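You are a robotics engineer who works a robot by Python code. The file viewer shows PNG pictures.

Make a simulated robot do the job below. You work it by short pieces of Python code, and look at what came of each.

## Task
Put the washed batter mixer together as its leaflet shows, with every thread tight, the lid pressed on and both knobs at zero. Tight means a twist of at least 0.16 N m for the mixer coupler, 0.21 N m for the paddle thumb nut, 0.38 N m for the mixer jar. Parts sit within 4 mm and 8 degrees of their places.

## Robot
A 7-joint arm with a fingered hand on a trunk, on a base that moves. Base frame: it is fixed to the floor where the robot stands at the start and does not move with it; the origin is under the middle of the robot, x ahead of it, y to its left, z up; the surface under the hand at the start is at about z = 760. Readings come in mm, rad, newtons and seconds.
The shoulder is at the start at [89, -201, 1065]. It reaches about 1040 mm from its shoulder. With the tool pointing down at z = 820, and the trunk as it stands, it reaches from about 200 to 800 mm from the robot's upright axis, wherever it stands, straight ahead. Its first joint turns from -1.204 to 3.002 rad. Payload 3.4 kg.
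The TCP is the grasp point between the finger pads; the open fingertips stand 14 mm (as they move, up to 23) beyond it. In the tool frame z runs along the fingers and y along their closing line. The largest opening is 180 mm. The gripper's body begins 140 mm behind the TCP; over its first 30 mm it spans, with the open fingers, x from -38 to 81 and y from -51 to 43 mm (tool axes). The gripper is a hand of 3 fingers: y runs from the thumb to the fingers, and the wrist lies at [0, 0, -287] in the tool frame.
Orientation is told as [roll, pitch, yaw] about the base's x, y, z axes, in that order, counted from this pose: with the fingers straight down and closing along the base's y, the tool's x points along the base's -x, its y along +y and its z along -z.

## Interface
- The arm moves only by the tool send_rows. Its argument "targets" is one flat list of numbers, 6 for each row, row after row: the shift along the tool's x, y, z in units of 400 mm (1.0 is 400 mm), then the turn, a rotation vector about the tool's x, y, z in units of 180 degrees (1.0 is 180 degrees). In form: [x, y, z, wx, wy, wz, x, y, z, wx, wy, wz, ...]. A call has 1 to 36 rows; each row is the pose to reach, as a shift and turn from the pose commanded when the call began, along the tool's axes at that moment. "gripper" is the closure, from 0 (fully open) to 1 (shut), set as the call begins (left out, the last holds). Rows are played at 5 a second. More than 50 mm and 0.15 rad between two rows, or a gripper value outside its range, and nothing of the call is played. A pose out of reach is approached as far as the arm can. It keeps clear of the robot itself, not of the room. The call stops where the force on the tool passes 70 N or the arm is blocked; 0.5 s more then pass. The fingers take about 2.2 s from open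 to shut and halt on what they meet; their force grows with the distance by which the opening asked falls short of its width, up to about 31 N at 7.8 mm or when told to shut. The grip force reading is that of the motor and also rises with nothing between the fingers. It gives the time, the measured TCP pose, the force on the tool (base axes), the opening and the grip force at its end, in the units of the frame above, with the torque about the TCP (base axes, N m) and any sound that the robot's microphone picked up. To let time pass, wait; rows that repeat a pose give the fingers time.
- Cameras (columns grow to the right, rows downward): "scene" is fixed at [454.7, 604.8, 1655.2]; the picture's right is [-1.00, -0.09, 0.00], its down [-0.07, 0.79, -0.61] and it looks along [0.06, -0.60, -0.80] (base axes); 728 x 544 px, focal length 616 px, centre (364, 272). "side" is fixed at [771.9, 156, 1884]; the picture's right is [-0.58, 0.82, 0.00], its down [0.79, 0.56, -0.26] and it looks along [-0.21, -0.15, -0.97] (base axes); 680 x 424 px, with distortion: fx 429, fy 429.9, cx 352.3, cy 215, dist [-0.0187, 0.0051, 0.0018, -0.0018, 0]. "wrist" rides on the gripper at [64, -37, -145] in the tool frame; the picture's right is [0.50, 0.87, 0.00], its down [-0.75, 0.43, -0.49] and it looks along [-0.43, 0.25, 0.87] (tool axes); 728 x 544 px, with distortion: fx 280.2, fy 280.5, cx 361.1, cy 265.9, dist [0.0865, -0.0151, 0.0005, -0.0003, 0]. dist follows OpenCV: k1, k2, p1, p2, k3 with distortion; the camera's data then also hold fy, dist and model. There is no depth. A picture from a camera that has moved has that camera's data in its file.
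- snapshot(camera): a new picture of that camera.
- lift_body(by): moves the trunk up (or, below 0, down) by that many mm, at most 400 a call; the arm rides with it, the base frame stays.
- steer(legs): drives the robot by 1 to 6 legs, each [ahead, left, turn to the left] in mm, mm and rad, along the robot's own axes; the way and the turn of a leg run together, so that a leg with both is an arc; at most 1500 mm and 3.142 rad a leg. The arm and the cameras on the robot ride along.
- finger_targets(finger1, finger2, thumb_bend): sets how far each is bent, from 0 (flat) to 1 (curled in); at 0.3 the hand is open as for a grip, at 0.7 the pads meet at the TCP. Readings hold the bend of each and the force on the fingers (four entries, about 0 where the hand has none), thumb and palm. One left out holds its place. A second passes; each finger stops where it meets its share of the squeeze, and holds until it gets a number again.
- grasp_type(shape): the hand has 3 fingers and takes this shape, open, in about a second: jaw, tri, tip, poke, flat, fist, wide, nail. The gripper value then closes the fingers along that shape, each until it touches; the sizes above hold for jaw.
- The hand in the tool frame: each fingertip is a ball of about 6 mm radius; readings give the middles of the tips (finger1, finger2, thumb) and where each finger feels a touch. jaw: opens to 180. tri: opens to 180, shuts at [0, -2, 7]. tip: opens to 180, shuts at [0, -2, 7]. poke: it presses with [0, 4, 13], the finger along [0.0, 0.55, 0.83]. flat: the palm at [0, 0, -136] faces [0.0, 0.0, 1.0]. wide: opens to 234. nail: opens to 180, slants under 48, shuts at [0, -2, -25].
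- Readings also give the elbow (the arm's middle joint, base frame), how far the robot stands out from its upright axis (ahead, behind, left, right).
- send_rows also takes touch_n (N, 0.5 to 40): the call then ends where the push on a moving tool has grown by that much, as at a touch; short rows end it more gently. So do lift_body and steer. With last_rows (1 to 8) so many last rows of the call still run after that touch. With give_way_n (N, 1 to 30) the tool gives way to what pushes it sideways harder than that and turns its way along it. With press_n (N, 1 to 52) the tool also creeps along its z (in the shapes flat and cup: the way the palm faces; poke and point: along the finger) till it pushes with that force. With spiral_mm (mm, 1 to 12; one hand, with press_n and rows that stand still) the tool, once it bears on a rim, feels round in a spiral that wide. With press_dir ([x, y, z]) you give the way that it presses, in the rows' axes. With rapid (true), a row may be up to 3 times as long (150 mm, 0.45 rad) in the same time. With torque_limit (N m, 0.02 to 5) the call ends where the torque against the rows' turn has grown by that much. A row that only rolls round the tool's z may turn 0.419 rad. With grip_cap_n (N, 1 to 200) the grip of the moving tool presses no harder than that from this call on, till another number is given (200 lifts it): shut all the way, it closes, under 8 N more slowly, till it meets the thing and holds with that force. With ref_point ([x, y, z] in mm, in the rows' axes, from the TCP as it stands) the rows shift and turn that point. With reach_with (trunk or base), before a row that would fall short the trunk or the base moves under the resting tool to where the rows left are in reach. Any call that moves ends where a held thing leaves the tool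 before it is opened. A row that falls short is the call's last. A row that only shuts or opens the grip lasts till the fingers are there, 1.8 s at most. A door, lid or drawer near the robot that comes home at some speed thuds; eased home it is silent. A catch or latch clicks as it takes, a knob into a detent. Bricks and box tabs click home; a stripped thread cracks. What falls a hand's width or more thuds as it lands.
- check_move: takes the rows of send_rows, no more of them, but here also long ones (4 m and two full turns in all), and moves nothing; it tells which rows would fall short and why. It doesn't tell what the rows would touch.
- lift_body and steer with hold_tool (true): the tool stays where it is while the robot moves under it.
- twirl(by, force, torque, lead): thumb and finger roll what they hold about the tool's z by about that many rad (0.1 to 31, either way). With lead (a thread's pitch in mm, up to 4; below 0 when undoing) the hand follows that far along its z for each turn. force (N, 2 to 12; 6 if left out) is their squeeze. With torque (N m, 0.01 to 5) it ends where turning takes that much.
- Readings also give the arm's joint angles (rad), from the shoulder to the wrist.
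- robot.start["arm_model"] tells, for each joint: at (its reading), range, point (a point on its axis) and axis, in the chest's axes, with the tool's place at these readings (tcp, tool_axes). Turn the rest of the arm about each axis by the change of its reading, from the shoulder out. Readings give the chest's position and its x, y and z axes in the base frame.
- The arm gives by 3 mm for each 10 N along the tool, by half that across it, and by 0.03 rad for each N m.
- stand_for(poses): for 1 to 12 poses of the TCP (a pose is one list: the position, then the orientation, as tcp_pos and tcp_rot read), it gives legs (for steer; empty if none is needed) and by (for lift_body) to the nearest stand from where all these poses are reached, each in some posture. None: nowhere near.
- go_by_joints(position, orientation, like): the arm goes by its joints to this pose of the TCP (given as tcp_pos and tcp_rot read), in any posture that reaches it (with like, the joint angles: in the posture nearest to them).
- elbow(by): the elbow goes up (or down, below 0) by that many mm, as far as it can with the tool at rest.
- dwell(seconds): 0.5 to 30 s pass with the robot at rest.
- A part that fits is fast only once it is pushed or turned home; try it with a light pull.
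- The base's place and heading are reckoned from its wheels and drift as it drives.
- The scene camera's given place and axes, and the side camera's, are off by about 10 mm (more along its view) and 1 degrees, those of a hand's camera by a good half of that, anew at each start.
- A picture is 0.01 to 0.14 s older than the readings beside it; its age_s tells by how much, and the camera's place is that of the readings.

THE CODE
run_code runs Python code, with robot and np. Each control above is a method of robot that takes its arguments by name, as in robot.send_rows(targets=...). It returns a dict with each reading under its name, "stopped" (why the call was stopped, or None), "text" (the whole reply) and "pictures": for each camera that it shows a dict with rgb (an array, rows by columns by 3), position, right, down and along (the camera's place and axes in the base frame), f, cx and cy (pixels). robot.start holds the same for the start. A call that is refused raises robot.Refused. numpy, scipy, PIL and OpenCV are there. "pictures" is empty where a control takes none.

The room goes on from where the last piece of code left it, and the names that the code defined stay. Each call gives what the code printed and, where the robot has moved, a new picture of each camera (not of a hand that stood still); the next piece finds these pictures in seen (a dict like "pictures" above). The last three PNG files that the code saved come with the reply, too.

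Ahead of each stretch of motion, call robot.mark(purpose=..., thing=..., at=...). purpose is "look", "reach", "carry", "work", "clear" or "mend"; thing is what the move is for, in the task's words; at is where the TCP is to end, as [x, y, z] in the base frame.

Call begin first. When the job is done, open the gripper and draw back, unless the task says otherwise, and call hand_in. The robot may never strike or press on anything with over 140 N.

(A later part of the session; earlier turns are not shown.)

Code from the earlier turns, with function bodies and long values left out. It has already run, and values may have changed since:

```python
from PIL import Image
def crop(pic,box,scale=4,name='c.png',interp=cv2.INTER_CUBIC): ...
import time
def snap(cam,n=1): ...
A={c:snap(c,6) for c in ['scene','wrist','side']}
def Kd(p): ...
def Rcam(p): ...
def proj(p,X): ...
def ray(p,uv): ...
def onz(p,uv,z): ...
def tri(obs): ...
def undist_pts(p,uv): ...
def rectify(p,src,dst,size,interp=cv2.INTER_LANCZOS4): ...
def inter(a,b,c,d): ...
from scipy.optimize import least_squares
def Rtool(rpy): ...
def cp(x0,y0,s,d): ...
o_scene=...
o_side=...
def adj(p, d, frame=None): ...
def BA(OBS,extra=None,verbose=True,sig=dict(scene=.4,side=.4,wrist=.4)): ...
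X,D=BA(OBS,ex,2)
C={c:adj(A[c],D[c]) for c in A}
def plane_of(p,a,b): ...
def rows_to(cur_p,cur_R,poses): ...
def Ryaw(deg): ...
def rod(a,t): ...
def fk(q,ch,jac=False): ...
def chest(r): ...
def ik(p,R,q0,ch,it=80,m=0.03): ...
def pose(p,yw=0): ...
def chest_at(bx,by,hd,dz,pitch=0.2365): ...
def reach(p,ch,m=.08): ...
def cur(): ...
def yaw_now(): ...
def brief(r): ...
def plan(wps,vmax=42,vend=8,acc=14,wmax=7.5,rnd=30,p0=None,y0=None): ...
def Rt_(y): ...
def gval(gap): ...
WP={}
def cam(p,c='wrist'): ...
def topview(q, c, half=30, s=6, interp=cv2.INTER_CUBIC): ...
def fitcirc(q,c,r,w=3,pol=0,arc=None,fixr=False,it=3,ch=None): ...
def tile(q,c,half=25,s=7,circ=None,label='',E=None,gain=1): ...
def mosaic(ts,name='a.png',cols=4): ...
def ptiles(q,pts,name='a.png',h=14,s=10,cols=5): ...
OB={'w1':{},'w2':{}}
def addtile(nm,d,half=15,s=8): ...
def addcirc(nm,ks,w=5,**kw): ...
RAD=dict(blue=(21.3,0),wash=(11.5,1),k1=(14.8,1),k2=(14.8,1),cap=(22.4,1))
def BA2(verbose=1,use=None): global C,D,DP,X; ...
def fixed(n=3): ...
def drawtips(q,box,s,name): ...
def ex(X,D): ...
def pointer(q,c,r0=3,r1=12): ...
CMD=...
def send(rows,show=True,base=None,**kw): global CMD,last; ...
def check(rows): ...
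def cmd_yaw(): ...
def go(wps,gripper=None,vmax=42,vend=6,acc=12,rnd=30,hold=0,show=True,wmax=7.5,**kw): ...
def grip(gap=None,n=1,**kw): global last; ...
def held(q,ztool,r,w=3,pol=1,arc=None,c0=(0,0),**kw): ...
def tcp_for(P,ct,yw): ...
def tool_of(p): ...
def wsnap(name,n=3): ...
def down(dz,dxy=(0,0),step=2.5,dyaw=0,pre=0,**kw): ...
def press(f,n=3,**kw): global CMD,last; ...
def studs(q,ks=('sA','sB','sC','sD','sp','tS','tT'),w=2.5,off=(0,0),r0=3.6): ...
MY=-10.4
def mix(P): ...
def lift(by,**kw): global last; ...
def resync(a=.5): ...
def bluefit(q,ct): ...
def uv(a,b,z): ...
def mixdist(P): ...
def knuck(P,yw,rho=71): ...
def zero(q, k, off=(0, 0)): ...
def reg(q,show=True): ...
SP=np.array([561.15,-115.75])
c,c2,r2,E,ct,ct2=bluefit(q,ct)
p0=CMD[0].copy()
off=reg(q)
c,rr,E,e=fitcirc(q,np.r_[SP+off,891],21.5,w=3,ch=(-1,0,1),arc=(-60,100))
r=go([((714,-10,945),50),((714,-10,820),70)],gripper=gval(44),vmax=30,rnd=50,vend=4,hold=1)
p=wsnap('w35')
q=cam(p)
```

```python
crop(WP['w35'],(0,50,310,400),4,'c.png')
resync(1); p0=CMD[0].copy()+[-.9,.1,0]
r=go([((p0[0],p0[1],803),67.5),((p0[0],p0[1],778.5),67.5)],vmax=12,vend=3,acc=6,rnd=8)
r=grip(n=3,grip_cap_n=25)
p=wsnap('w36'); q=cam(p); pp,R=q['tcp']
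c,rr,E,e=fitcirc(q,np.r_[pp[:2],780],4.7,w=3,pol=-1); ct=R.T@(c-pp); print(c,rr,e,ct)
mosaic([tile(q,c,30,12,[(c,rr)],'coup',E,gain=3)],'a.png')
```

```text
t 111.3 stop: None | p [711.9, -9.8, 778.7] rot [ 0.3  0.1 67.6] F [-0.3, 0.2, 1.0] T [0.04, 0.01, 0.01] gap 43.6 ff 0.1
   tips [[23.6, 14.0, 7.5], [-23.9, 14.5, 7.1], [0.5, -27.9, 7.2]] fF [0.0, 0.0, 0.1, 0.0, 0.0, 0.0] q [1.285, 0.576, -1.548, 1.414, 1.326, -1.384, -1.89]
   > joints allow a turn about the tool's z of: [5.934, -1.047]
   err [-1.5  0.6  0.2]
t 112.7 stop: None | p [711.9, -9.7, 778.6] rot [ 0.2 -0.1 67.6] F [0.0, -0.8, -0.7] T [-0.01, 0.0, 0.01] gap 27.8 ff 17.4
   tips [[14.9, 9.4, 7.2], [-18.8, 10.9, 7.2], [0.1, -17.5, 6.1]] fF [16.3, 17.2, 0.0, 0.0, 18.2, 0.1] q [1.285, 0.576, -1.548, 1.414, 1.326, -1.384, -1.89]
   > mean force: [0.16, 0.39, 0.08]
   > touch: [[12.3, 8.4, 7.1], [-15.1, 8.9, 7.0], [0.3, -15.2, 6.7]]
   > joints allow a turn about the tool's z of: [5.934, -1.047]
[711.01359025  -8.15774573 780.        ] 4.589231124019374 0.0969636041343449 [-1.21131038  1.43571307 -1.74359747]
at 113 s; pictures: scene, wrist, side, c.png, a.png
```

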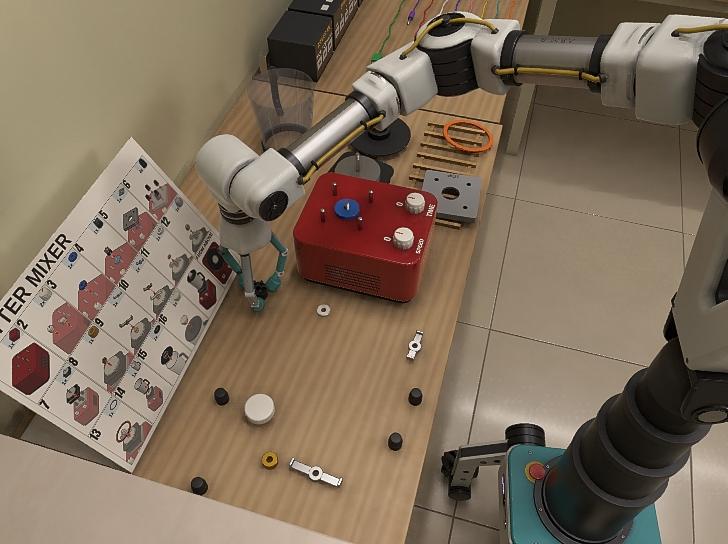

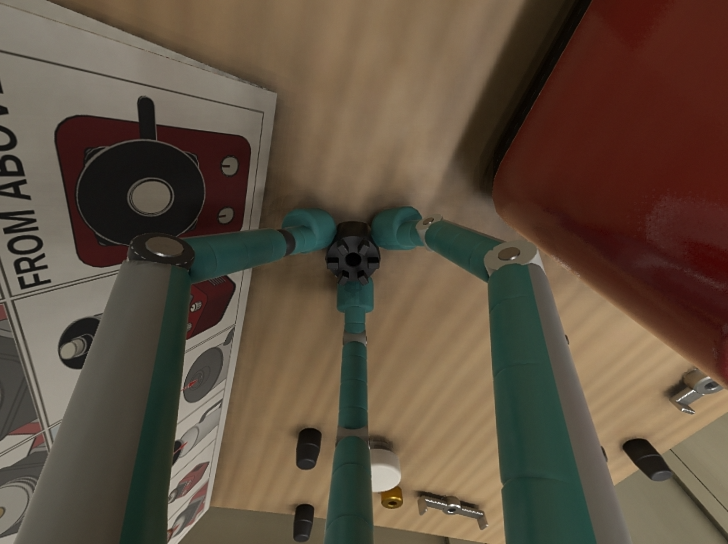

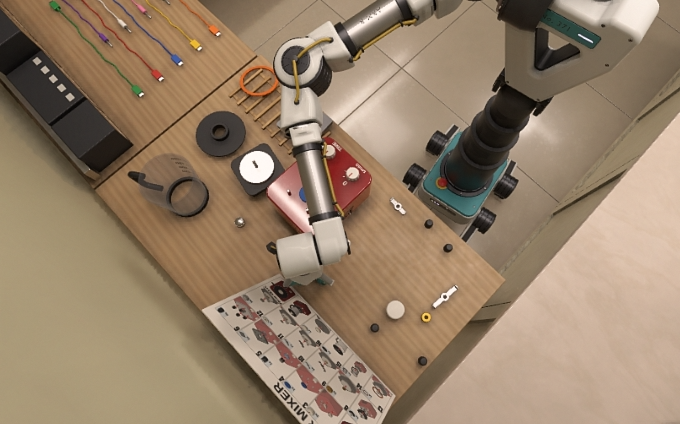

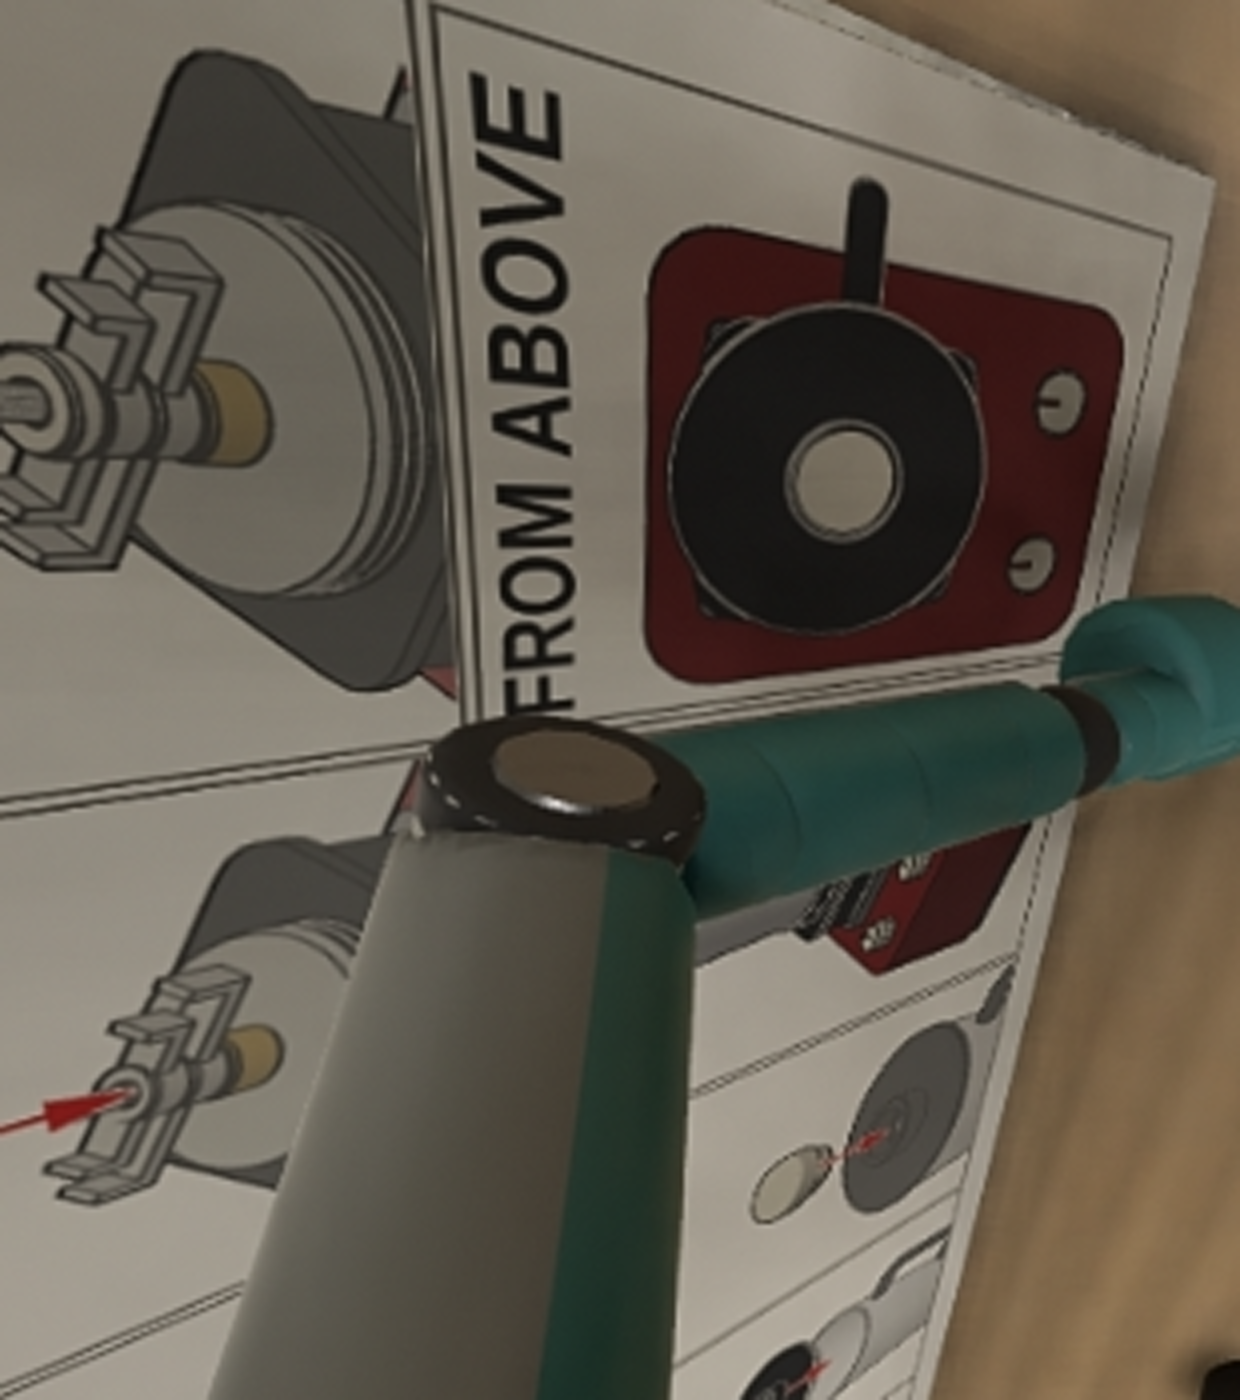

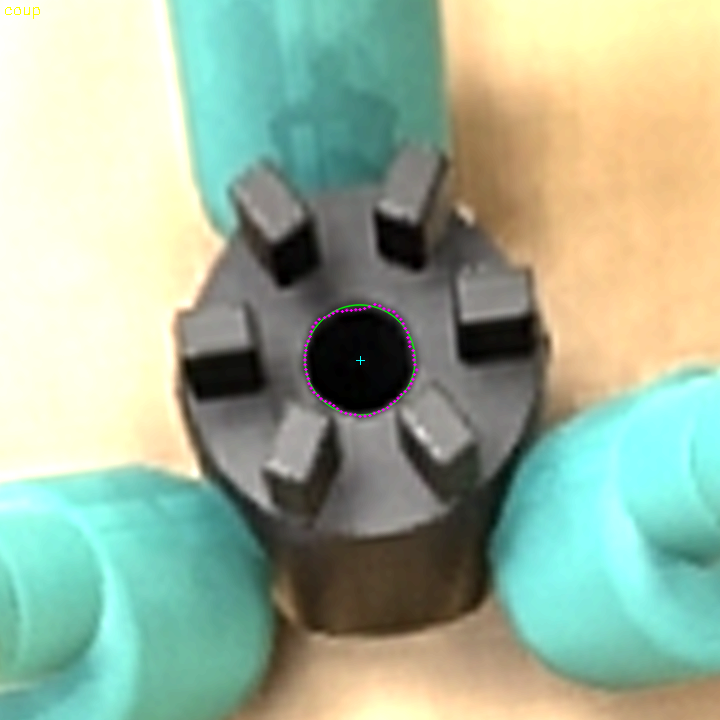

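```python
c,rr,E,e,ct=held(q,-3.1,4.6,w=2,pol=-1,c0=ct[:2]); print(ct)
resync(.5); t=tcp_for([*(SP+[1,.5]),929],ct,122); p0=CMD[0].copy()
robot.mark(purpose="carry",thing="mixer coupler",at=[float(t[0]),float(t[1]),920])
r=go([((p0[0],p0[1],860),68),((670,-42,945),85),((t[0],t[1],945),122),(t,122)],rnd=30,vend=3,hold=1)
p=wsnap('w37'); q=cam(p); off=reg(q)
c,rr,E,e,ct=held(q,-3.1,4.6,w=2,pol=-1,c0=ct[:2]); print(c,ct,q['tcp'][0])
o,ts2=studs(q,('sA','sB','sC','sD')); print(o)
X['kT']=np.r_[X['tT'][:2],904.3]
for k in ('kS','kT'):
    c1,r1,E1,e1=fitcirc(q,X[k],14.8,w=4,pol=1); print(k,c1-X[k],r1); ts2.append(tile(q,X[k],24,5,[(c1,r1)],k,E1))
c1,r1,E1,e1=fitcirc(q,np.r_[SP,891],21.6,w=4,ch=(-1,0,1)); print('disc',c1[:2]-SP,r1); ts2.append(tile(q,np.r_[SP,891],30,4,[(c1,r1)],'disc',E1))
mosaic(ts2+[tile(q,c,24,5,[(c,rr)],'coup',E,gain=3)],'a.png',4)
```

```text
[-0.56689535  1.10086969 -3.10132612]
t 116.1 stop: None | p [562.4, -116.5, 929.1] rot [ -0.1  -0.1 122.2] F [-0.6, 0.1, 0.7] T [0.0, -0.01, 0.02] gap 28.5 ff 25.0
   tips [[13.9, 9.3, 7.4], [-18.8, 10.9, 7.2], [0.1, -17.5, 6.1]] fF [22.2, 24.0, 0.1, 0.0, 25.3, 0.0] q [1.445, 1.114, -1.47, 2.108, 1.487, -1.571, -2.71]
   > touch: [[11.9, 7.5, 7.1], [-16.2, 9.7, 6.4], [-0.7, -14.4, 5.6]]
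   > joints allow a turn about the tool's z of: [5.585, -0.175]
   err [-1.  -1.4  0.1]
   zS [ 5.  -0.5] 0.74
   zT [5.   0.38] 0.82
[ 561.89777211 -114.2399261   931.05896457] [-1.07421162  0.95513356 -3.09882147] [ 563.28372316 -114.63577325  927.9619741 ]
{'sA': array([4.39, 0.18]), 'sB': array([4.88, 0.02]), 'sC': array([ 1.86, -1.25]), 'sD': array([-1.63, -1.2 ])}
kS [ 3.19048897 -0.93549693  0.        ] 16.831629373916574
kT [5.63989871 0.34465118 0.        ] 14.451199742699588
disc [ 3.72575685 -0.08664241] 24.107087041446622
at 116 s; pictures: scene, wrist, side, a.png
```

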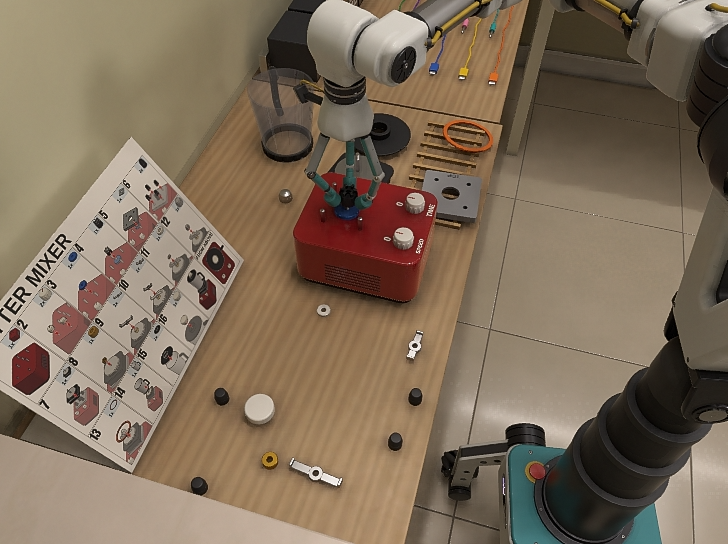

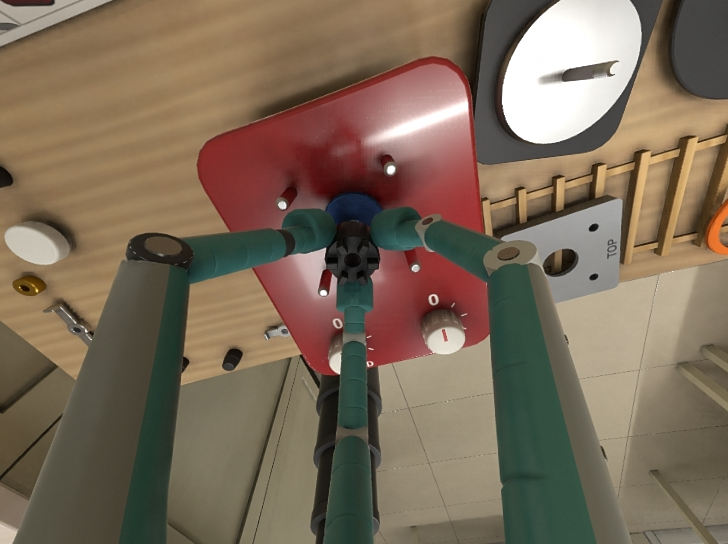

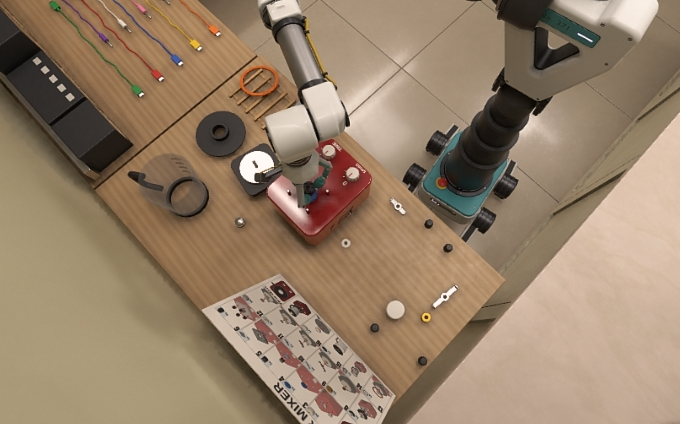

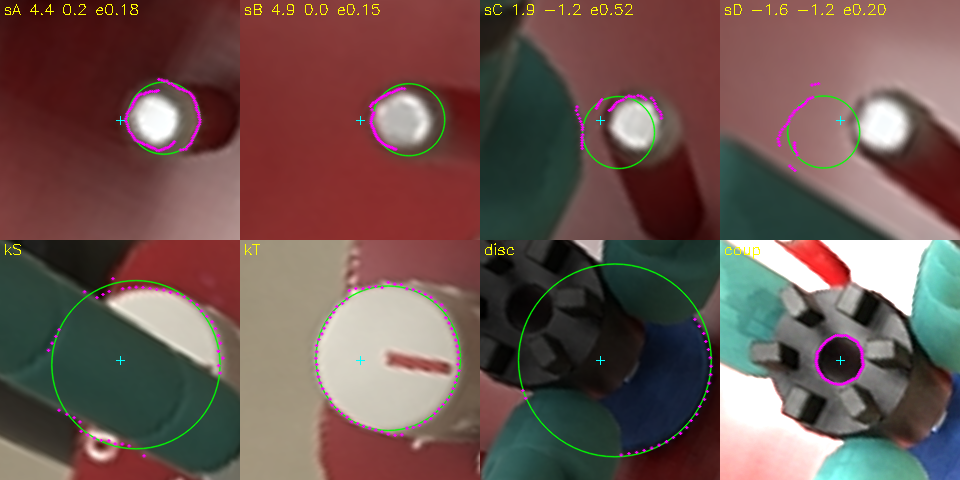

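```python
addtile('w37',dict(sA=(157,120),sB=(162,119),sC=(154,124),sD=(165,123)),12,10)
def addzero(nm,off=(0,0)):
    q=cam(WP[nm]); OB.setdefault(nm,{})
    for k in ('zS','zT'):
        uu=proj(q,X[k])[0]
        if 12<uu[1]<530 and 12<uu[0]<715:
            c,m=zero(q,k,off)
            if m>.8: OB[nm][k]=proj(q,c)[0]
            print(nm,k,np.round(c-X[k],1),round(m,2))
addzero('w37',(5,0))
for n in ('w1','w2','w31','w32','w34'): addzero(n,(1,1))
def auto(nm,ks,off=(0,0),w=3.5,emax=.2,rtol=.45):
    q=cam(WP[nm]); OB.setdefault(nm,{}); ts=[]
    for k in ks:
        uu=proj(q,X[k])[0]
        if not(10<uu[1]<534 and 10<uu[0]<718): continue
        try: c,r,E,e=fitcirc(q,X[k]+[off[0],off[1],0],RAD[k][0],w=w,pol=RAD[k][1])
        except Exception: continue
        ok=e<emax and abs(r-RAD[k][0])<rtol and len(E)>45
        if ok: OB[nm][k]=proj(q,c)[0]
        print(nm,k,np.round(c-X[k],1),round(r,1),round(e,2),len(E),ok); 
        if abs(r-RAD[k][0])<5: ts.append(tile(q,X[k],30,4,[(c,r)],nm+k+str(ok),E))
    return ts
RAD.update(kS=(14.8,1),kT=(14.8,1),ps=(10,1),cap=(22.5,1),wash=(11.6,1))
ts=auto('w37',['kT','cap'],(5,0),emax=.3)+auto('w31',['kS'],(2,1))+auto('w32',['kS'],(2,1))+auto('w34',['kS','cap'],(2,1),emax=.3)+auto('w35',['ps','wash'],(2,1))+auto('w15',['kT','ps','cap'],(1,0),emax=.3)+auto('w7',['ps','wash','k2'],(0,2))+auto('w23',['ps'])+auto('w24',['kS','ps','cap'],emax=.3)
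q=cam(WP['w34'])
for k in ('sA','sB','sC','sD','sp'): ts.append(tile(q,X[k],12,10,None,'w34'+k))
mosaic(ts,'a.png',7)
```

```text
w37 zS [ 6.  -0.6  0. ] 0.93
w37 zT [5.9 0.2 0. ] 0.94
w1 zS [ 0.6 -0.5  0. ] 0.94
w1 zT [ 0.5 -0.5  0. ] 0.94
w2 zS [-0.2  0.1  0. ] 0.95
w31 zS [2.2 1.  0. ] 0.93
w31 zT [2.  1.2 0. ] 0.95
w32 zS [1.6 1.4 0. ] 0.93
w32 zT [1.5 2.  0. ] 0.94
w34 zS [2.2 0.9 0. ] 0.91
w34 zT [2.1 1.4 0. ] 0.95
w37 kT [5.7 0.4 0. ] 14.5 0.19 72 True
w37 cap [ 4.3 -0.5  0. ] 22.5 0.21 72 True
w31 kS [2.3 1.3 0. ] 15.0 0.08 64 True
w32 kS [1.8 1.5 0. ] 14.8 0.09 71 True
w34 kS [2.3 1.  0. ] 14.7 0.09 72 True
w34 cap [1.  1.1 0. ] 22.3 0.2 72 True
w35 ps [6.2 0.1 0. ] 10.4 0.28 51 False
w35 wash [3.4 2.2 0. ] 10.4 0.36 50 False
w15 kT [0.3 0.8 0. ] 14.9 0.07 64 True
w15 ps [0.4 0.5 0. ] 9.9 0.2 66 True
w15 cap [-0.9 -0.2  0. ] 22.5 0.25 72 True
w7 ps [0.2 1.6 0. ] 9.9 0.11 67 True
w7 wash [-0.2  1.9  0. ] 11.7 0.15 72 True
w7 k2 [-0.1  1.8  0. ] 14.8 0.19 71 True
w23 ps [-1.1 -0.9  0. ] 9.9 0.25 53 False
w24 kS [-2.2  0.1  0. ] 14.8 0.12 47 True
w24 ps [-0.4 -0.5  0. ] 9.8 0.16 61 True
w24 cap [-1.2 -1.4  0. ] 22.7 0.3 72 False
at 116 s; pictures: a.png
```

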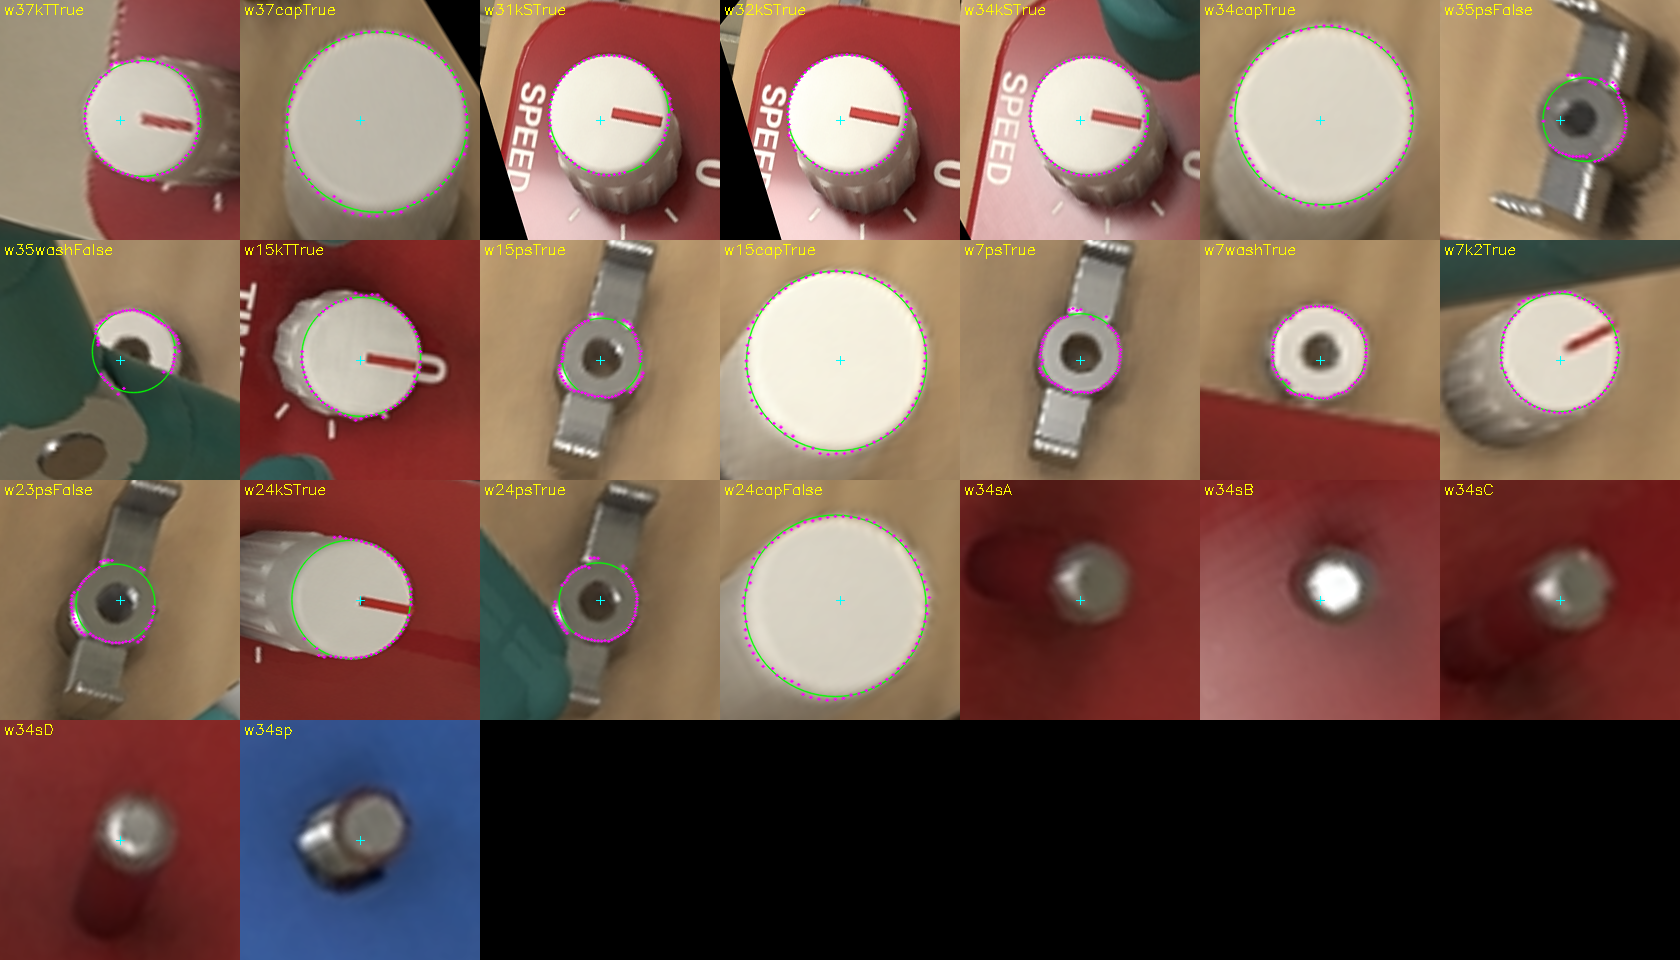

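```python
addtile('w34',dict(sA=(135,103),sB=(134,106),sC=(135,105),sD=(137,111),sp=(133,106)),12,10)
for n in ('w7',):
    o,_=studs(cam(WP[n]),('sB','sD','sp'))
    for k in o: OB[n][k]=proj(cam(WP[n]),X[k]+[o[k][0],o[k][1],-.5])[0]
OB={k:v_ for k,v_ in OB.items() if len(v_)>=2}
def ex(X,D):
    r=[(X[k][2]-X['sA'][2])/.2 for k in ['sB','sC','sD']]+[(X[k][2]-X['b1'][2])/.5 for k in ['b2','b3','b4']]+[(X['k1old'][2]-X['k2'][2])/.3,(X['zT'][2]-X['zS'][2])/.2,(X['tT'][2]-X['tS'][2])/.3,(X['kT'][2]-X['kS'][2])/.3,(X['zS'][2]-884.4)/.7]
    r+=list((X['kS']-X['tS'])[:2]/.3)+list((X['kT']-X['tT'])[:2]/.3)+list(((X['sA']+X['sB']+X['sC']+X['sD'])/4-X['sp'])[:2]/.15)
    return r
EXTRA=[ex]
def BA2(verbose=1,use=None,sp=.8,sr=.002):
    global X,D,C,DP
    views=[('scene',A['scene'],o_scene,.35),('side',A['side'],o_side,.4)]+[(n,WP[n],OB[n],.35) for n in OB if len(OB[n])>=2]
    names=sorted({k for v in views for k in v[2] if sum(k in w[2] for w in views)>=2})
    X0=np.array([X[k] for k in names]); cams=['scene','side','wrist']; nv=len(views)-2
    def getq(i,x):
        n,p,o,sg=views[i]
        if i<2: return adj(p,x[6*i:6*i+6])
        return adj(p,x[12:18]+x[18+6*(i-2):24+6*(i-2)])
    def res(x):
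        XX=dict(zip(names,x[18+6*nv:].reshape(-1,3))); r=[]
        for i,(n,p,o,sg) in enumerate(views):
            ks=[k for k in o if k in XX]
            r.append(((proj(getq(i,x),[XX[k] for k in ks])-np.array([o[k] for k in ks]))/sg).ravel())
            if i>=2: r.append(x[18+6*(i-2):24+6*(i-2)]/np.array([sp,sp,sp,sr,sr,sr])/(3 if n=='w0' else 1))
        for i,c in enumerate(cams): r.append(x[6*i:6*i+6]/np.array([7,7,12,.012,.012,.012])/(.55 if c=='wrist' else 1))
        for e in EXTRA: r.append(np.array(e({**X,**XX},{c:x[6*i:6*i+6] for i,c in enumerate(cams)})).ravel())
        return np.concatenate(r)
    x0=np.r_[D['scene'],D['side'],D['wrist'],np.zeros(6*nv),X0.ravel()]
    s=least_squares(res,x0,x_scale=np.r_[np.tile([5,5,5,.01,.01,.01],3+nv),np.ones(X0.size)*3],loss='soft_l1',f_scale=2,max_nfev=8)
    D={c:s.x[6*i:6*i+6] for i,c in enumerate(cams)}; XX=dict(zip(names,s.x[18+6*nv:].reshape(-1,3))); X={**X,**XX}
    C={c:adj(A[c],D[c]) for c in A}; DP={views[i][0]:s.x[18+6*(i-2):24+6*(i-2)] for i in range(2,len(views))}
    sd=np.sqrt(np.diag(np.linalg.inv(s.jac.T@s.jac)))
    print('rms',np.sqrt(np.mean(s.fun**2)))
    for i,c in enumerate(cams): print(c,np.round(D[c][:3],2),np.round(np.degrees(D[c][3:]),2),'sd',np.round(sd[6*i:6*i+3],2),np.round(np.degrees(sd[6*i+3:6*i+6]),2))
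    for n in DP: print(' ',n,np.round(DP[n][:3]@Rcam(WP[n]),2),np.round(np.degrees(DP[n][3:]@Rcam(WP[n])),2))
    if verbose:
        for j,k in enumerate(names): print(k,np.round(X[k],1),np.round(sd[18+6*nv+3*j:21+6*nv+3*j],1),' '.join('%s(%.1f,%.1f)'%(v[0],*(proj(getq(i,s.x),X[k])[0]-v[2][k])) for i,v in enumerate(views) if k in v[2] and np.abs(proj(getq(i,s.x),X[k])[0]-v[2][k]).max()>.5))
t0=time.time(); BA2(); print(time.time()-t0)
```

```text
rms 1.435380920049853
scene [ -6.51  -2.83 -15.64] [ 0.09 -0.14 -0.47] sd [3.13 3.12 2.63] [0.17 0.17 0.16]
side [ 4.7  -5.99 -3.79] [-0.09  0.07  0.48] sd [4.1  3.64 2.81] [0.19 0.21 0.18]
wrist [ 3.93 -1.9   2.64] [-0.04  0.31  0.25] sd [0.53 0.7  0.86] [0.09 0.11 0.16]
  w1 [-0.2   0.6   0.02] [0.07 0.02 0.  ]
  w2 [ 0.02  0.37 -0.31] [0.   0.01 0.  ]
  w0 [-0.48  0.29  0.16] [ 0.04  0.05 -0.01]
  w3 [ 0.43 -0.08  0.01] [-0.01 -0.02 -0.03]
  w6 [ 0.55 -0.01 -1.01] [-0.04 -0.02 -0.02]
  w4b [-0.59  0.44 -0.01] [0.02 0.03 0.04]
  w5 [-0.21 -0.1  -0.33] [-0.02  0.02  0.01]
  w10 [ 0.73 -1.1   0.11] [-0.05 -0.03 -0.03]
  w37 [-4.09 -0.53  1.49] [-0.03  0.22  0.1 ]
  w31 [-1.92 -1.08 -0.19] [-0.04  0.07  0.03]
  w32 [-1.52 -1.65 -0.2 ] [-0.06  0.05  0.02]
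  w34 [-1.26 -0.71  0.17] [-0.03  0.06 -0.01]
  w15 [ 0.02 -0.36 -0.04] [-0.02 -0.01 -0.02]
  w7 [ 0.01 -1.55  0.22] [-0.09 -0.01 -0.06]
  w24 [0.4  0.52 0.51] [ 0.01 -0.02  0.02]
b1 [421.  166.2 783.2] [0.8 0.8 1.1] w6(-0.5,0.1)
b2 [447.6 243.3 783.3] [1.  0.9 1.1] side(0.5,-0.5) w6(-0.5,0.1)
b3 [727.5 197.5 783.1] [1.1 1.3 1.1] 
b4 [725.3 338.9 783.2] [1.4 1.5 1.1] 
blue [376.2 -71.6 766.2] [0.6 0.6 1.5] 
cap [661.9 215.8 782.7] [1.  1.1 1. ] w4b(0.6,-0.0) w37(-0.7,-1.3) w34(-0.5,0.3) w15(0.0,0.5)
coup [712.9 -11.5 779.8] [1.  1.1 1.5] 
jbb [ 562.7 -296.   811.4] [1.2 1.5 2.2] 
jbt [ 562.9 -296.7  854.6] [1.2 1.5 2. ] side(-0.5,-0.9)
k1old [469.2  37.7 778.1] [0.6 0.6 1. ] 
k2 [614.7  90.3 778.1] [0.7 0.8 1. ] w4b(1.0,0.3)
kS [461.  -54.6 904.2] [0.5 0.6 0.9] w31(-0.5,2.4) w32(0.2,3.3) w24(0.4,0.9)
kT [ 445.7 -137.1  904.2] [0.7 0.6 0.9] w37(-1.2,-1.5)
lid [ 533.3 -459.   790. ] [1.7 3.2 3.4] 
nut [ 706.9 -256.2  765.8] [1.4 2.3 3. ] 
ph [ 372.9 -282.9  780.7] [1.3 2.3 2.8] 
ph1 [ 402.6 -318.2  781.8] [1.4 2.4 2.9] 
ph2 [ 336.6 -311.5  780.8] [1.4 2.5 2.9] 
pl [560.8 303.6 766.8] [1.1 1.2 1.1] 
ps [426.7  71.5 767.1] [0.6 0.6 1.1] w7(0.6,-0.1)
sA [ 587.9 -154.   909.8] [0.8 0.7 0.9] w37(-1.9,-1.5)
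sB [ 522.9 -142.   909.8] [0.7 0.6 0.9] w37(-1.6,-1.7) w7(0.9,-0.3)
sC [599.7 -89.3 909.8] [0.7 0.7 0.9] w37(-1.7,-2.2)
sD [534.9 -77.3 909.8] [0.6 0.6 0.9] w37(-0.9,-1.7) w7(0.7,0.1)
sp [ 561.3 -115.7  905.5] [0.7 0.6 0.9] w7(0.7,0.2)
spc [632.  290.8 769.5] [1.2 1.2 1.2] 
tS [460.7 -54.8 896.5] [0.5 0.5 1. ] 
tT [ 445.6 -137.2  896.4] [0.7 0.6 1. ] 
wash [590.5  13.2 763.4] [0.7 0.7 1.1] 
zS [487.6 -59.5 884.8] [0.5 0.5 0.7] w37(-0.7,-0.8) w31(0.1,1.8) w32(0.4,2.4)
zT [ 472.8 -141.5  884.8] [0.7 0.6 0.8] w1(0.2,0.5) w0(0.1,0.5) w37(-1.4,-0.9) w31(1.1,3.6) w32(0.9,4.0) w34(0.3,0.9)
3.9066882133483887
at 116 s; pictures: none, as the robot has not moved
```

```python
_ls=least_squares
def GN(res,x0,x_scale=None,**kw):
    x=x0.copy()
    for it in range(5):
        r=res(x); J=np.empty((len(r),len(x)))
        for j in range(len(x)):
            h=x_scale[j]*1e-4; xx=x.copy(); xx[j]+=h; J[:,j]=(res(xx)-r)/h
        w=np.ones(len(r)) if it<2 else 1/np.sqrt(np.sqrt(1+(r/2)**2))
        x=x-np.linalg.lstsq(J*w[:,None]*x_scale,r*w,rcond=None)[0]*x_scale
    class S_: pass
    s=S_(); s.x=x; s.fun=res(x); s.jac=J; return s
def BA3(*a,**k):
    global least_squares
    least_squares=GN
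    try: BA2(*a,**k)
    finally: least_squares=_ls
t0=time.time(); BA3(); print(time.time()-t0)
```

```text
rms 0.4281449558316466
scene [ -2.95  -3.19 -17.29] [ 0.05 -0.42 -0.86] sd [2.82 2.98 2.43] [0.16 0.15 0.13]
side [ 5.03 -4.73 -5.92] [-0.1   0.07 -0.02] sd [3.81 3.38 2.56] [0.18 0.2  0.14]
wrist [ 3.04 -0.62  2.63] [-0.08  0.57 -0.13] sd [0.4  0.56 0.78] [0.08 0.09 0.12]
  w1 [-0.21  0.27  0.44] [ 0.12  0.06 -0.03]
  w2 [ 0.28 -0.36 -0.31] [ 0.01 -0.02 -0.02]
  w0 [-0.05  0.01  0.81] [ 0.09  0.14 -0.02]
  w3 [ 0.54 -0.33  0.26] [-0.06 -0.06 -0.06]
  w6 [ 0.7   0.53 -1.53] [ 0.01 -0.02 -0.01]
  w4b [-0.57  0.66  0.03] [0.03 0.04 0.06]
  w5 [ 0.23 -0.02 -0.21] [-0.06  0.01  0.04]
  w10 [0.06 0.09 0.26] [-0.01 -0.01  0.04]
  w37 [-0.15  0.01  0.73] [0.03 0.07 0.12]
  w31 [-0.64 -0.01 -0.7 ] [-0.01  0.02  0.04]
  w32 [-0.09 -0.58 -0.11] [-0.03  0.01  0.  ]
  w34 [-0.56 -0.19  0.18] [-0.02  0.04 -0.05]
  w15 [0.32 0.03 0.08] [ 0.   -0.05 -0.05]
  w7 [ 0.09 -0.48  0.12] [-0.05 -0.01 -0.07]
  w24 [0.19 0.29 0.2 ] [-0.01 -0.01  0.02]
b1 [420.7 166.6 784.1] [0.7 0.7 1. ] 
b2 [446.7 244.1 784.1] [0.8 0.8 1. ] 
b3 [727.1 200.8 784. ] [1. 1. 1.] 
b4 [723.7 342.2 784.2] [1.2 1.2 1. ] 
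blue [377.9 -71.7 766.8] [0.5 0.5 1.4] 
cap [661.2 218.3 783.5] [0.8 0.9 0.9] 
coup [714.4  -8.6 780.2] [0.9 0.9 1.5] 
jbb [ 566.5 -294.8  811.4] [0.9 1.3 2. ] 
jbt [ 566.6 -295.8  854.6] [0.9 1.2 1.8] side(-0.5,-0.9)
k1old [470.   38.5 778.8] [0.5 0.5 1. ] 
k2 [615.2  92.3 778.8] [0.6 0.6 0.9] 
kS [462.4 -54.3 904.2] [0.4 0.4 0.8] 
kT [ 447.8 -137.1  904.2] [0.5 0.5 0.8] 
lid [ 538.4 -458.   790. ] [1.3 3.  3.3] 
nut [ 710.3 -253.6  765.9] [1.1 2.1 2.9] 
ph [ 376.4 -283.2  780.9] [1.1 2.2 2.8] 
ph1 [ 406.4 -318.3  781.9] [1.1 2.3 2.9] 
ph2 [ 340.3 -312.2  781. ] [1.2 2.4 2.9] 
pl [559.5 305.5 767.7] [0.9 1.  1. ] 
ps [427.2  71.9 767.8] [0.5 0.6 1. ] 
sA [ 590.3 -152.8  910.1] [0.5 0.5 0.8] side(-0.3,-0.5)
sB [ 525.1 -141.3  910.1] [0.5 0.4 0.8] 
sC [601.5 -87.8 910.2] [0.5 0.5 0.8] 
sD [536.7 -76.4 910.1] [0.4 0.4 0.8] 
sp [ 563.5 -114.6  905.7] [0.5 0.4 0.8] 
spc [630.8 293.3 770.4] [1. 1. 1.] 
tS [462.2 -54.4 896.5] [0.4 0.4 1. ] 
tT [ 447.8 -137.1  896.5] [0.5 0.5 1. ] 
wash [591.6  14.9 763.9] [0.5 0.5 1.1] 
zS [489.  -58.9 884.4] [0.4 0.4 0.7] 
zT [ 474.6 -141.6  884.3] [0.5 0.4 0.7] 
6.15342903137207
at 116 s; pictures: none, as the robot has not moved
```

```python
ang=lambda a,b:np.degrees(np.arctan2(*(X[a]-X[b])[1::-1]))
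aa=[ang('sA','sB'),ang('sC','sD'),ang('sC','sA')-90,ang('sD','sB')-90,ang('zS','zT')-90,ang('tS','tT')-90]; print(aa)
MY=float(np.mean(aa)); u=np.array([np.cos(np.radians(MY)),np.sin(np.radians(MY)),0]); v=np.array([-u[1],u[0],0]); O=X['sp'].copy(); SP=O[:2].copy()
def camr(n): return adj(WP[n],D['wrist']+DP[n])
q=camr('w37'); q['tcp']=WP['w37']['tcp']
for zt in (-2,-3.1,-4):
    c,rr,E,e,ct=held(q,zt,4.6,w=2,pol=-1,c0=ct[:2]); print(zt,c,rr,'need',SP-c[:2])
q=cam(WP['w37']); c,rr,E,e,ct=held(q,-3.1,4.6,w=2,pol=-1,c0=ct[:2]); print(ct)
q=cam(WP['w36']); 
print('bottom edge near side',onz(q,proj(q,onz(adj(WP['w36'],D['wrist']),(352,221.5),760)),760),q['tcp'][0], q['position'])
crop(WP['w37'],(300,180,410,320),10,'a.png'); a=np.array(Image.open('a.png')).astype(float); Image.fromarray(np.clip(a*2.2,0,255).astype(np.uint8)).save('a.png')
F=fixed(); a=crop(F['scene'],(310,160,390,240),12,'b.png'); Image.fromarray(np.clip(a*1.8,0,255).astype(np.uint8)).save('b.png')
```

```text
[-9.99923377570824, -9.99807110720859, -9.759179902509103, -10.149523689854377, -9.887700814449403, -9.866829302897926]
-2 [ 559.44145957 -112.5167295   929.96015047] 4.869820601388813 need [ 4.01757605 -2.12147069]
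-3.1 [ 559.95919762 -112.82246881  931.05985551] 4.829937510761914 need [ 3.499838   -1.81573138]
-4 [ 560.37599131 -113.07377678  931.96009102] 4.797855775613254 need [ 3.08304431 -1.56442341]
[-2.74215765  1.25677123 -3.09891886]
bottom edge near side [713.97867122 -21.61985869 760.        ] [711.8692717   -9.82331689 778.2500403 ] [718.87525996 -82.84660356 921.82431015]
at 116 s; pictures: a.png, b.png
```

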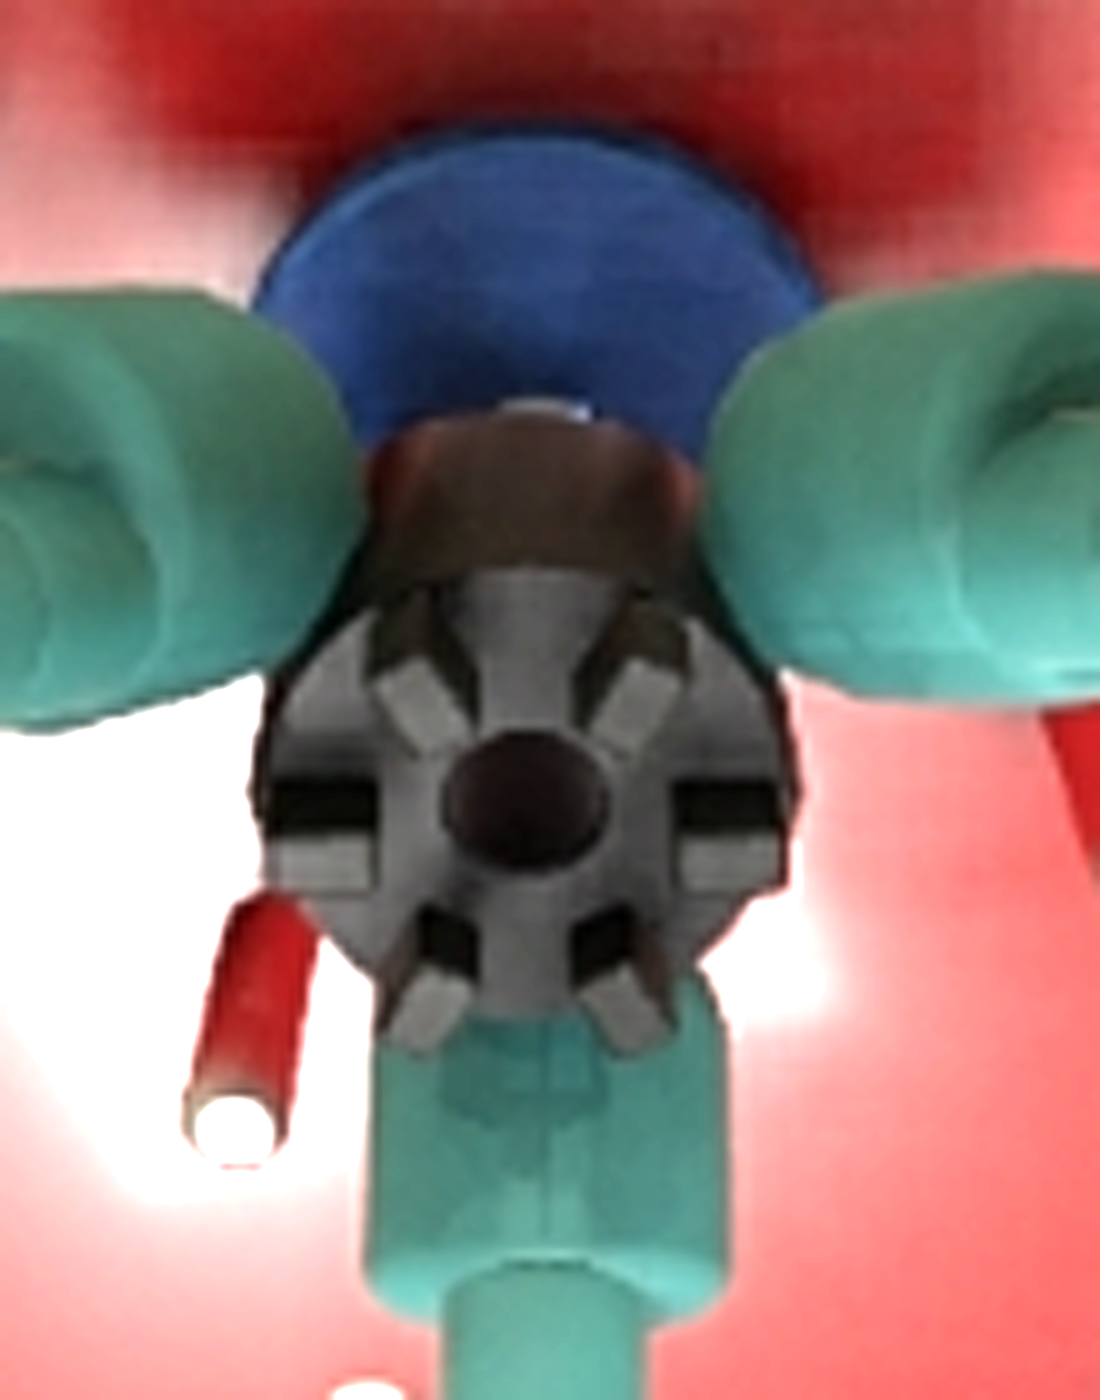

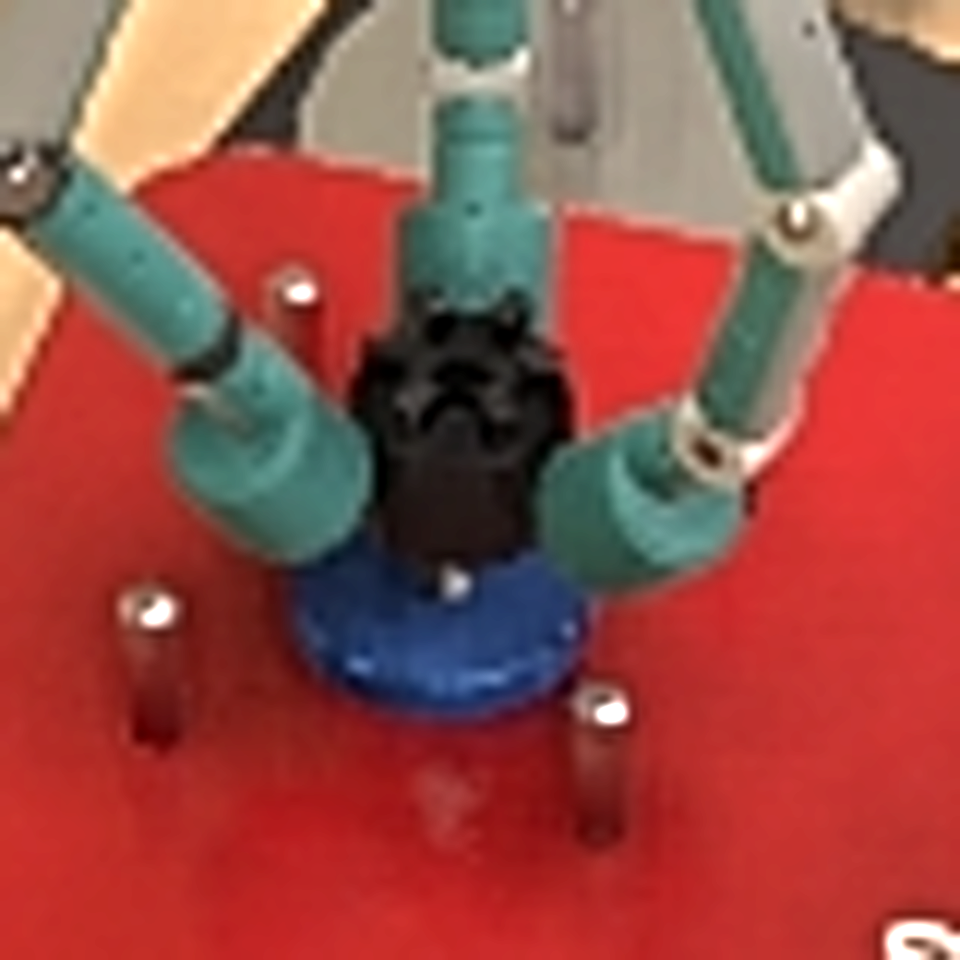

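```python
resync(.5)
r=down(3,(3.5,-1.8),step=1,pre=3)
def reg2(n,ks=('zS','zT'),circ=(),extra=None,show=True):
    """register a hand picture on known features: returns the corrected camera"""
    q=cam(WP[n]); ob={}
    for k in ks:
        uu=proj(q,X[k])[0]
        if 12<uu[1]<530 and 12<uu[0]<715:
            c,m=zero(q,k)
            if m>.75: ob[k]=proj(q,c)[0]
    for k in circ:
        uu=proj(q,X[k])[0]
        if not(10<uu[1]<534 and 10<uu[0]<718): continue
        try: c,r,E,e=fitcirc(q,X[k],RAD[k][0],w=3,pol=RAD[k][1])
        except Exception: continue
        if e<.25 and abs(r-RAD[k][0])<.5 and len(E)>45: ob[k]=proj(q,c)[0]
    if extra: ob.update(extra)
    kk=list(ob)
    f=lambda x:np.r_[((proj(adj(WP[n],D['wrist']+x),[X[k] for k in kk])-np.array([ob[k] for k in kk]))/.35).ravel(),x/np.array([.8,.8,.8,.002,.002,.002])]
    s=GN(f,np.zeros(6),np.array([1,1,1,.01,.01,.01])); DP[n]=s.x; OB[n]=ob
    if show: print('reg',kk,np.round(s.x[:3]@Rcam(WP[n]),2),np.round(np.degrees(s.x[3:]@Rcam(WP[n])),2),'res',np.round(np.abs(s.fun[:-6]).max()*.35,2))
    return camr(n)
def flat(q,ks=('sA','sB','sC','sD')):
    # bright flat tops of the studs
    ob={};ts=[]
    for k in ks:
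        try: c,r,E,e=fitcirc(q,X[k],2.5,w=1.8,pol=1)
        except Exception: continue
        ok=e<.15 and 2<r<3.2 and len(E)>50 and np.linalg.norm(c-X[k])<2.5
        if ok: ob[k]=proj(q,c)[0]
        if abs(r)<10: ts.append(tile(q,X[k],12,10,[(c,r)],k+' %.1f %.2f %s'%(r,e,ok),E))
    return ob,ts
def heldr(n,ztool,r,c0,**kw):
    # held circle: measured against the camera itself, then placed with the registered camera
    q=cam(WP[n]); c,rr,E,e,ct=held(q,ztool,r,c0=c0[:2],**kw); q2=camr(n)
    return q2['position']+(Rcam(q)@(c-q['position']))@Rcam(q2),ct,rr,tile(q,c,24,5,[(c,rr)],'held',E,gain=2)
p=wsnap('w38'); ob,ts=flat(cam(p)); q=reg2('w38',circ=('kS','kT'),extra=ob)
c,ct,rr,t_=heldr('w38',-3.1,4.7,ct,w=2,pol=-1); print(c,ct,rr,'need',SP-c[:2]); mosaic(ts+[t_],'a.png',5)
```

```text
t 117.0 stop: None | p [565.9, -117.4, 926.7] rot [  0.2   0.2 122.2] F [0.1, 0.1, 0.0] T [0.0, 0.03, -0.01] gap 28.6 ff 25.1
   tips [[13.9, 9.3, 7.4], [-18.8, 10.9, 7.2], [0.1, -17.5, 6.1]] fF [22.2, 24.4, 0.0, 0.0, 25.4, 0.1] q [1.443, 1.105, -1.471, 2.098, 1.478, -1.574, -2.712]
   > touch: [[11.8, 7.3, 7.3], [-14.4, 8.9, 7.1], [-0.1, -14.7, 6.0]]
   > joints allow a turn about the tool's z of: [5.76, -0.175]
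   err [-0.5  0.2  0.7]
reg ['zS', 'zT', 'kT', 'sA', 'sB', 'sC', 'sD'] [0.46 0.59 0.17] [ 0.01 -0.06  0.06] res 0.33
[ 563.50629386 -114.16211876  930.27270332] [-2.5900299   1.00107763 -3.10007591] 4.781354412878244 need [-0.04725824 -0.47608144]
at 117 s; pictures: scene, wrist, side, a.png
```

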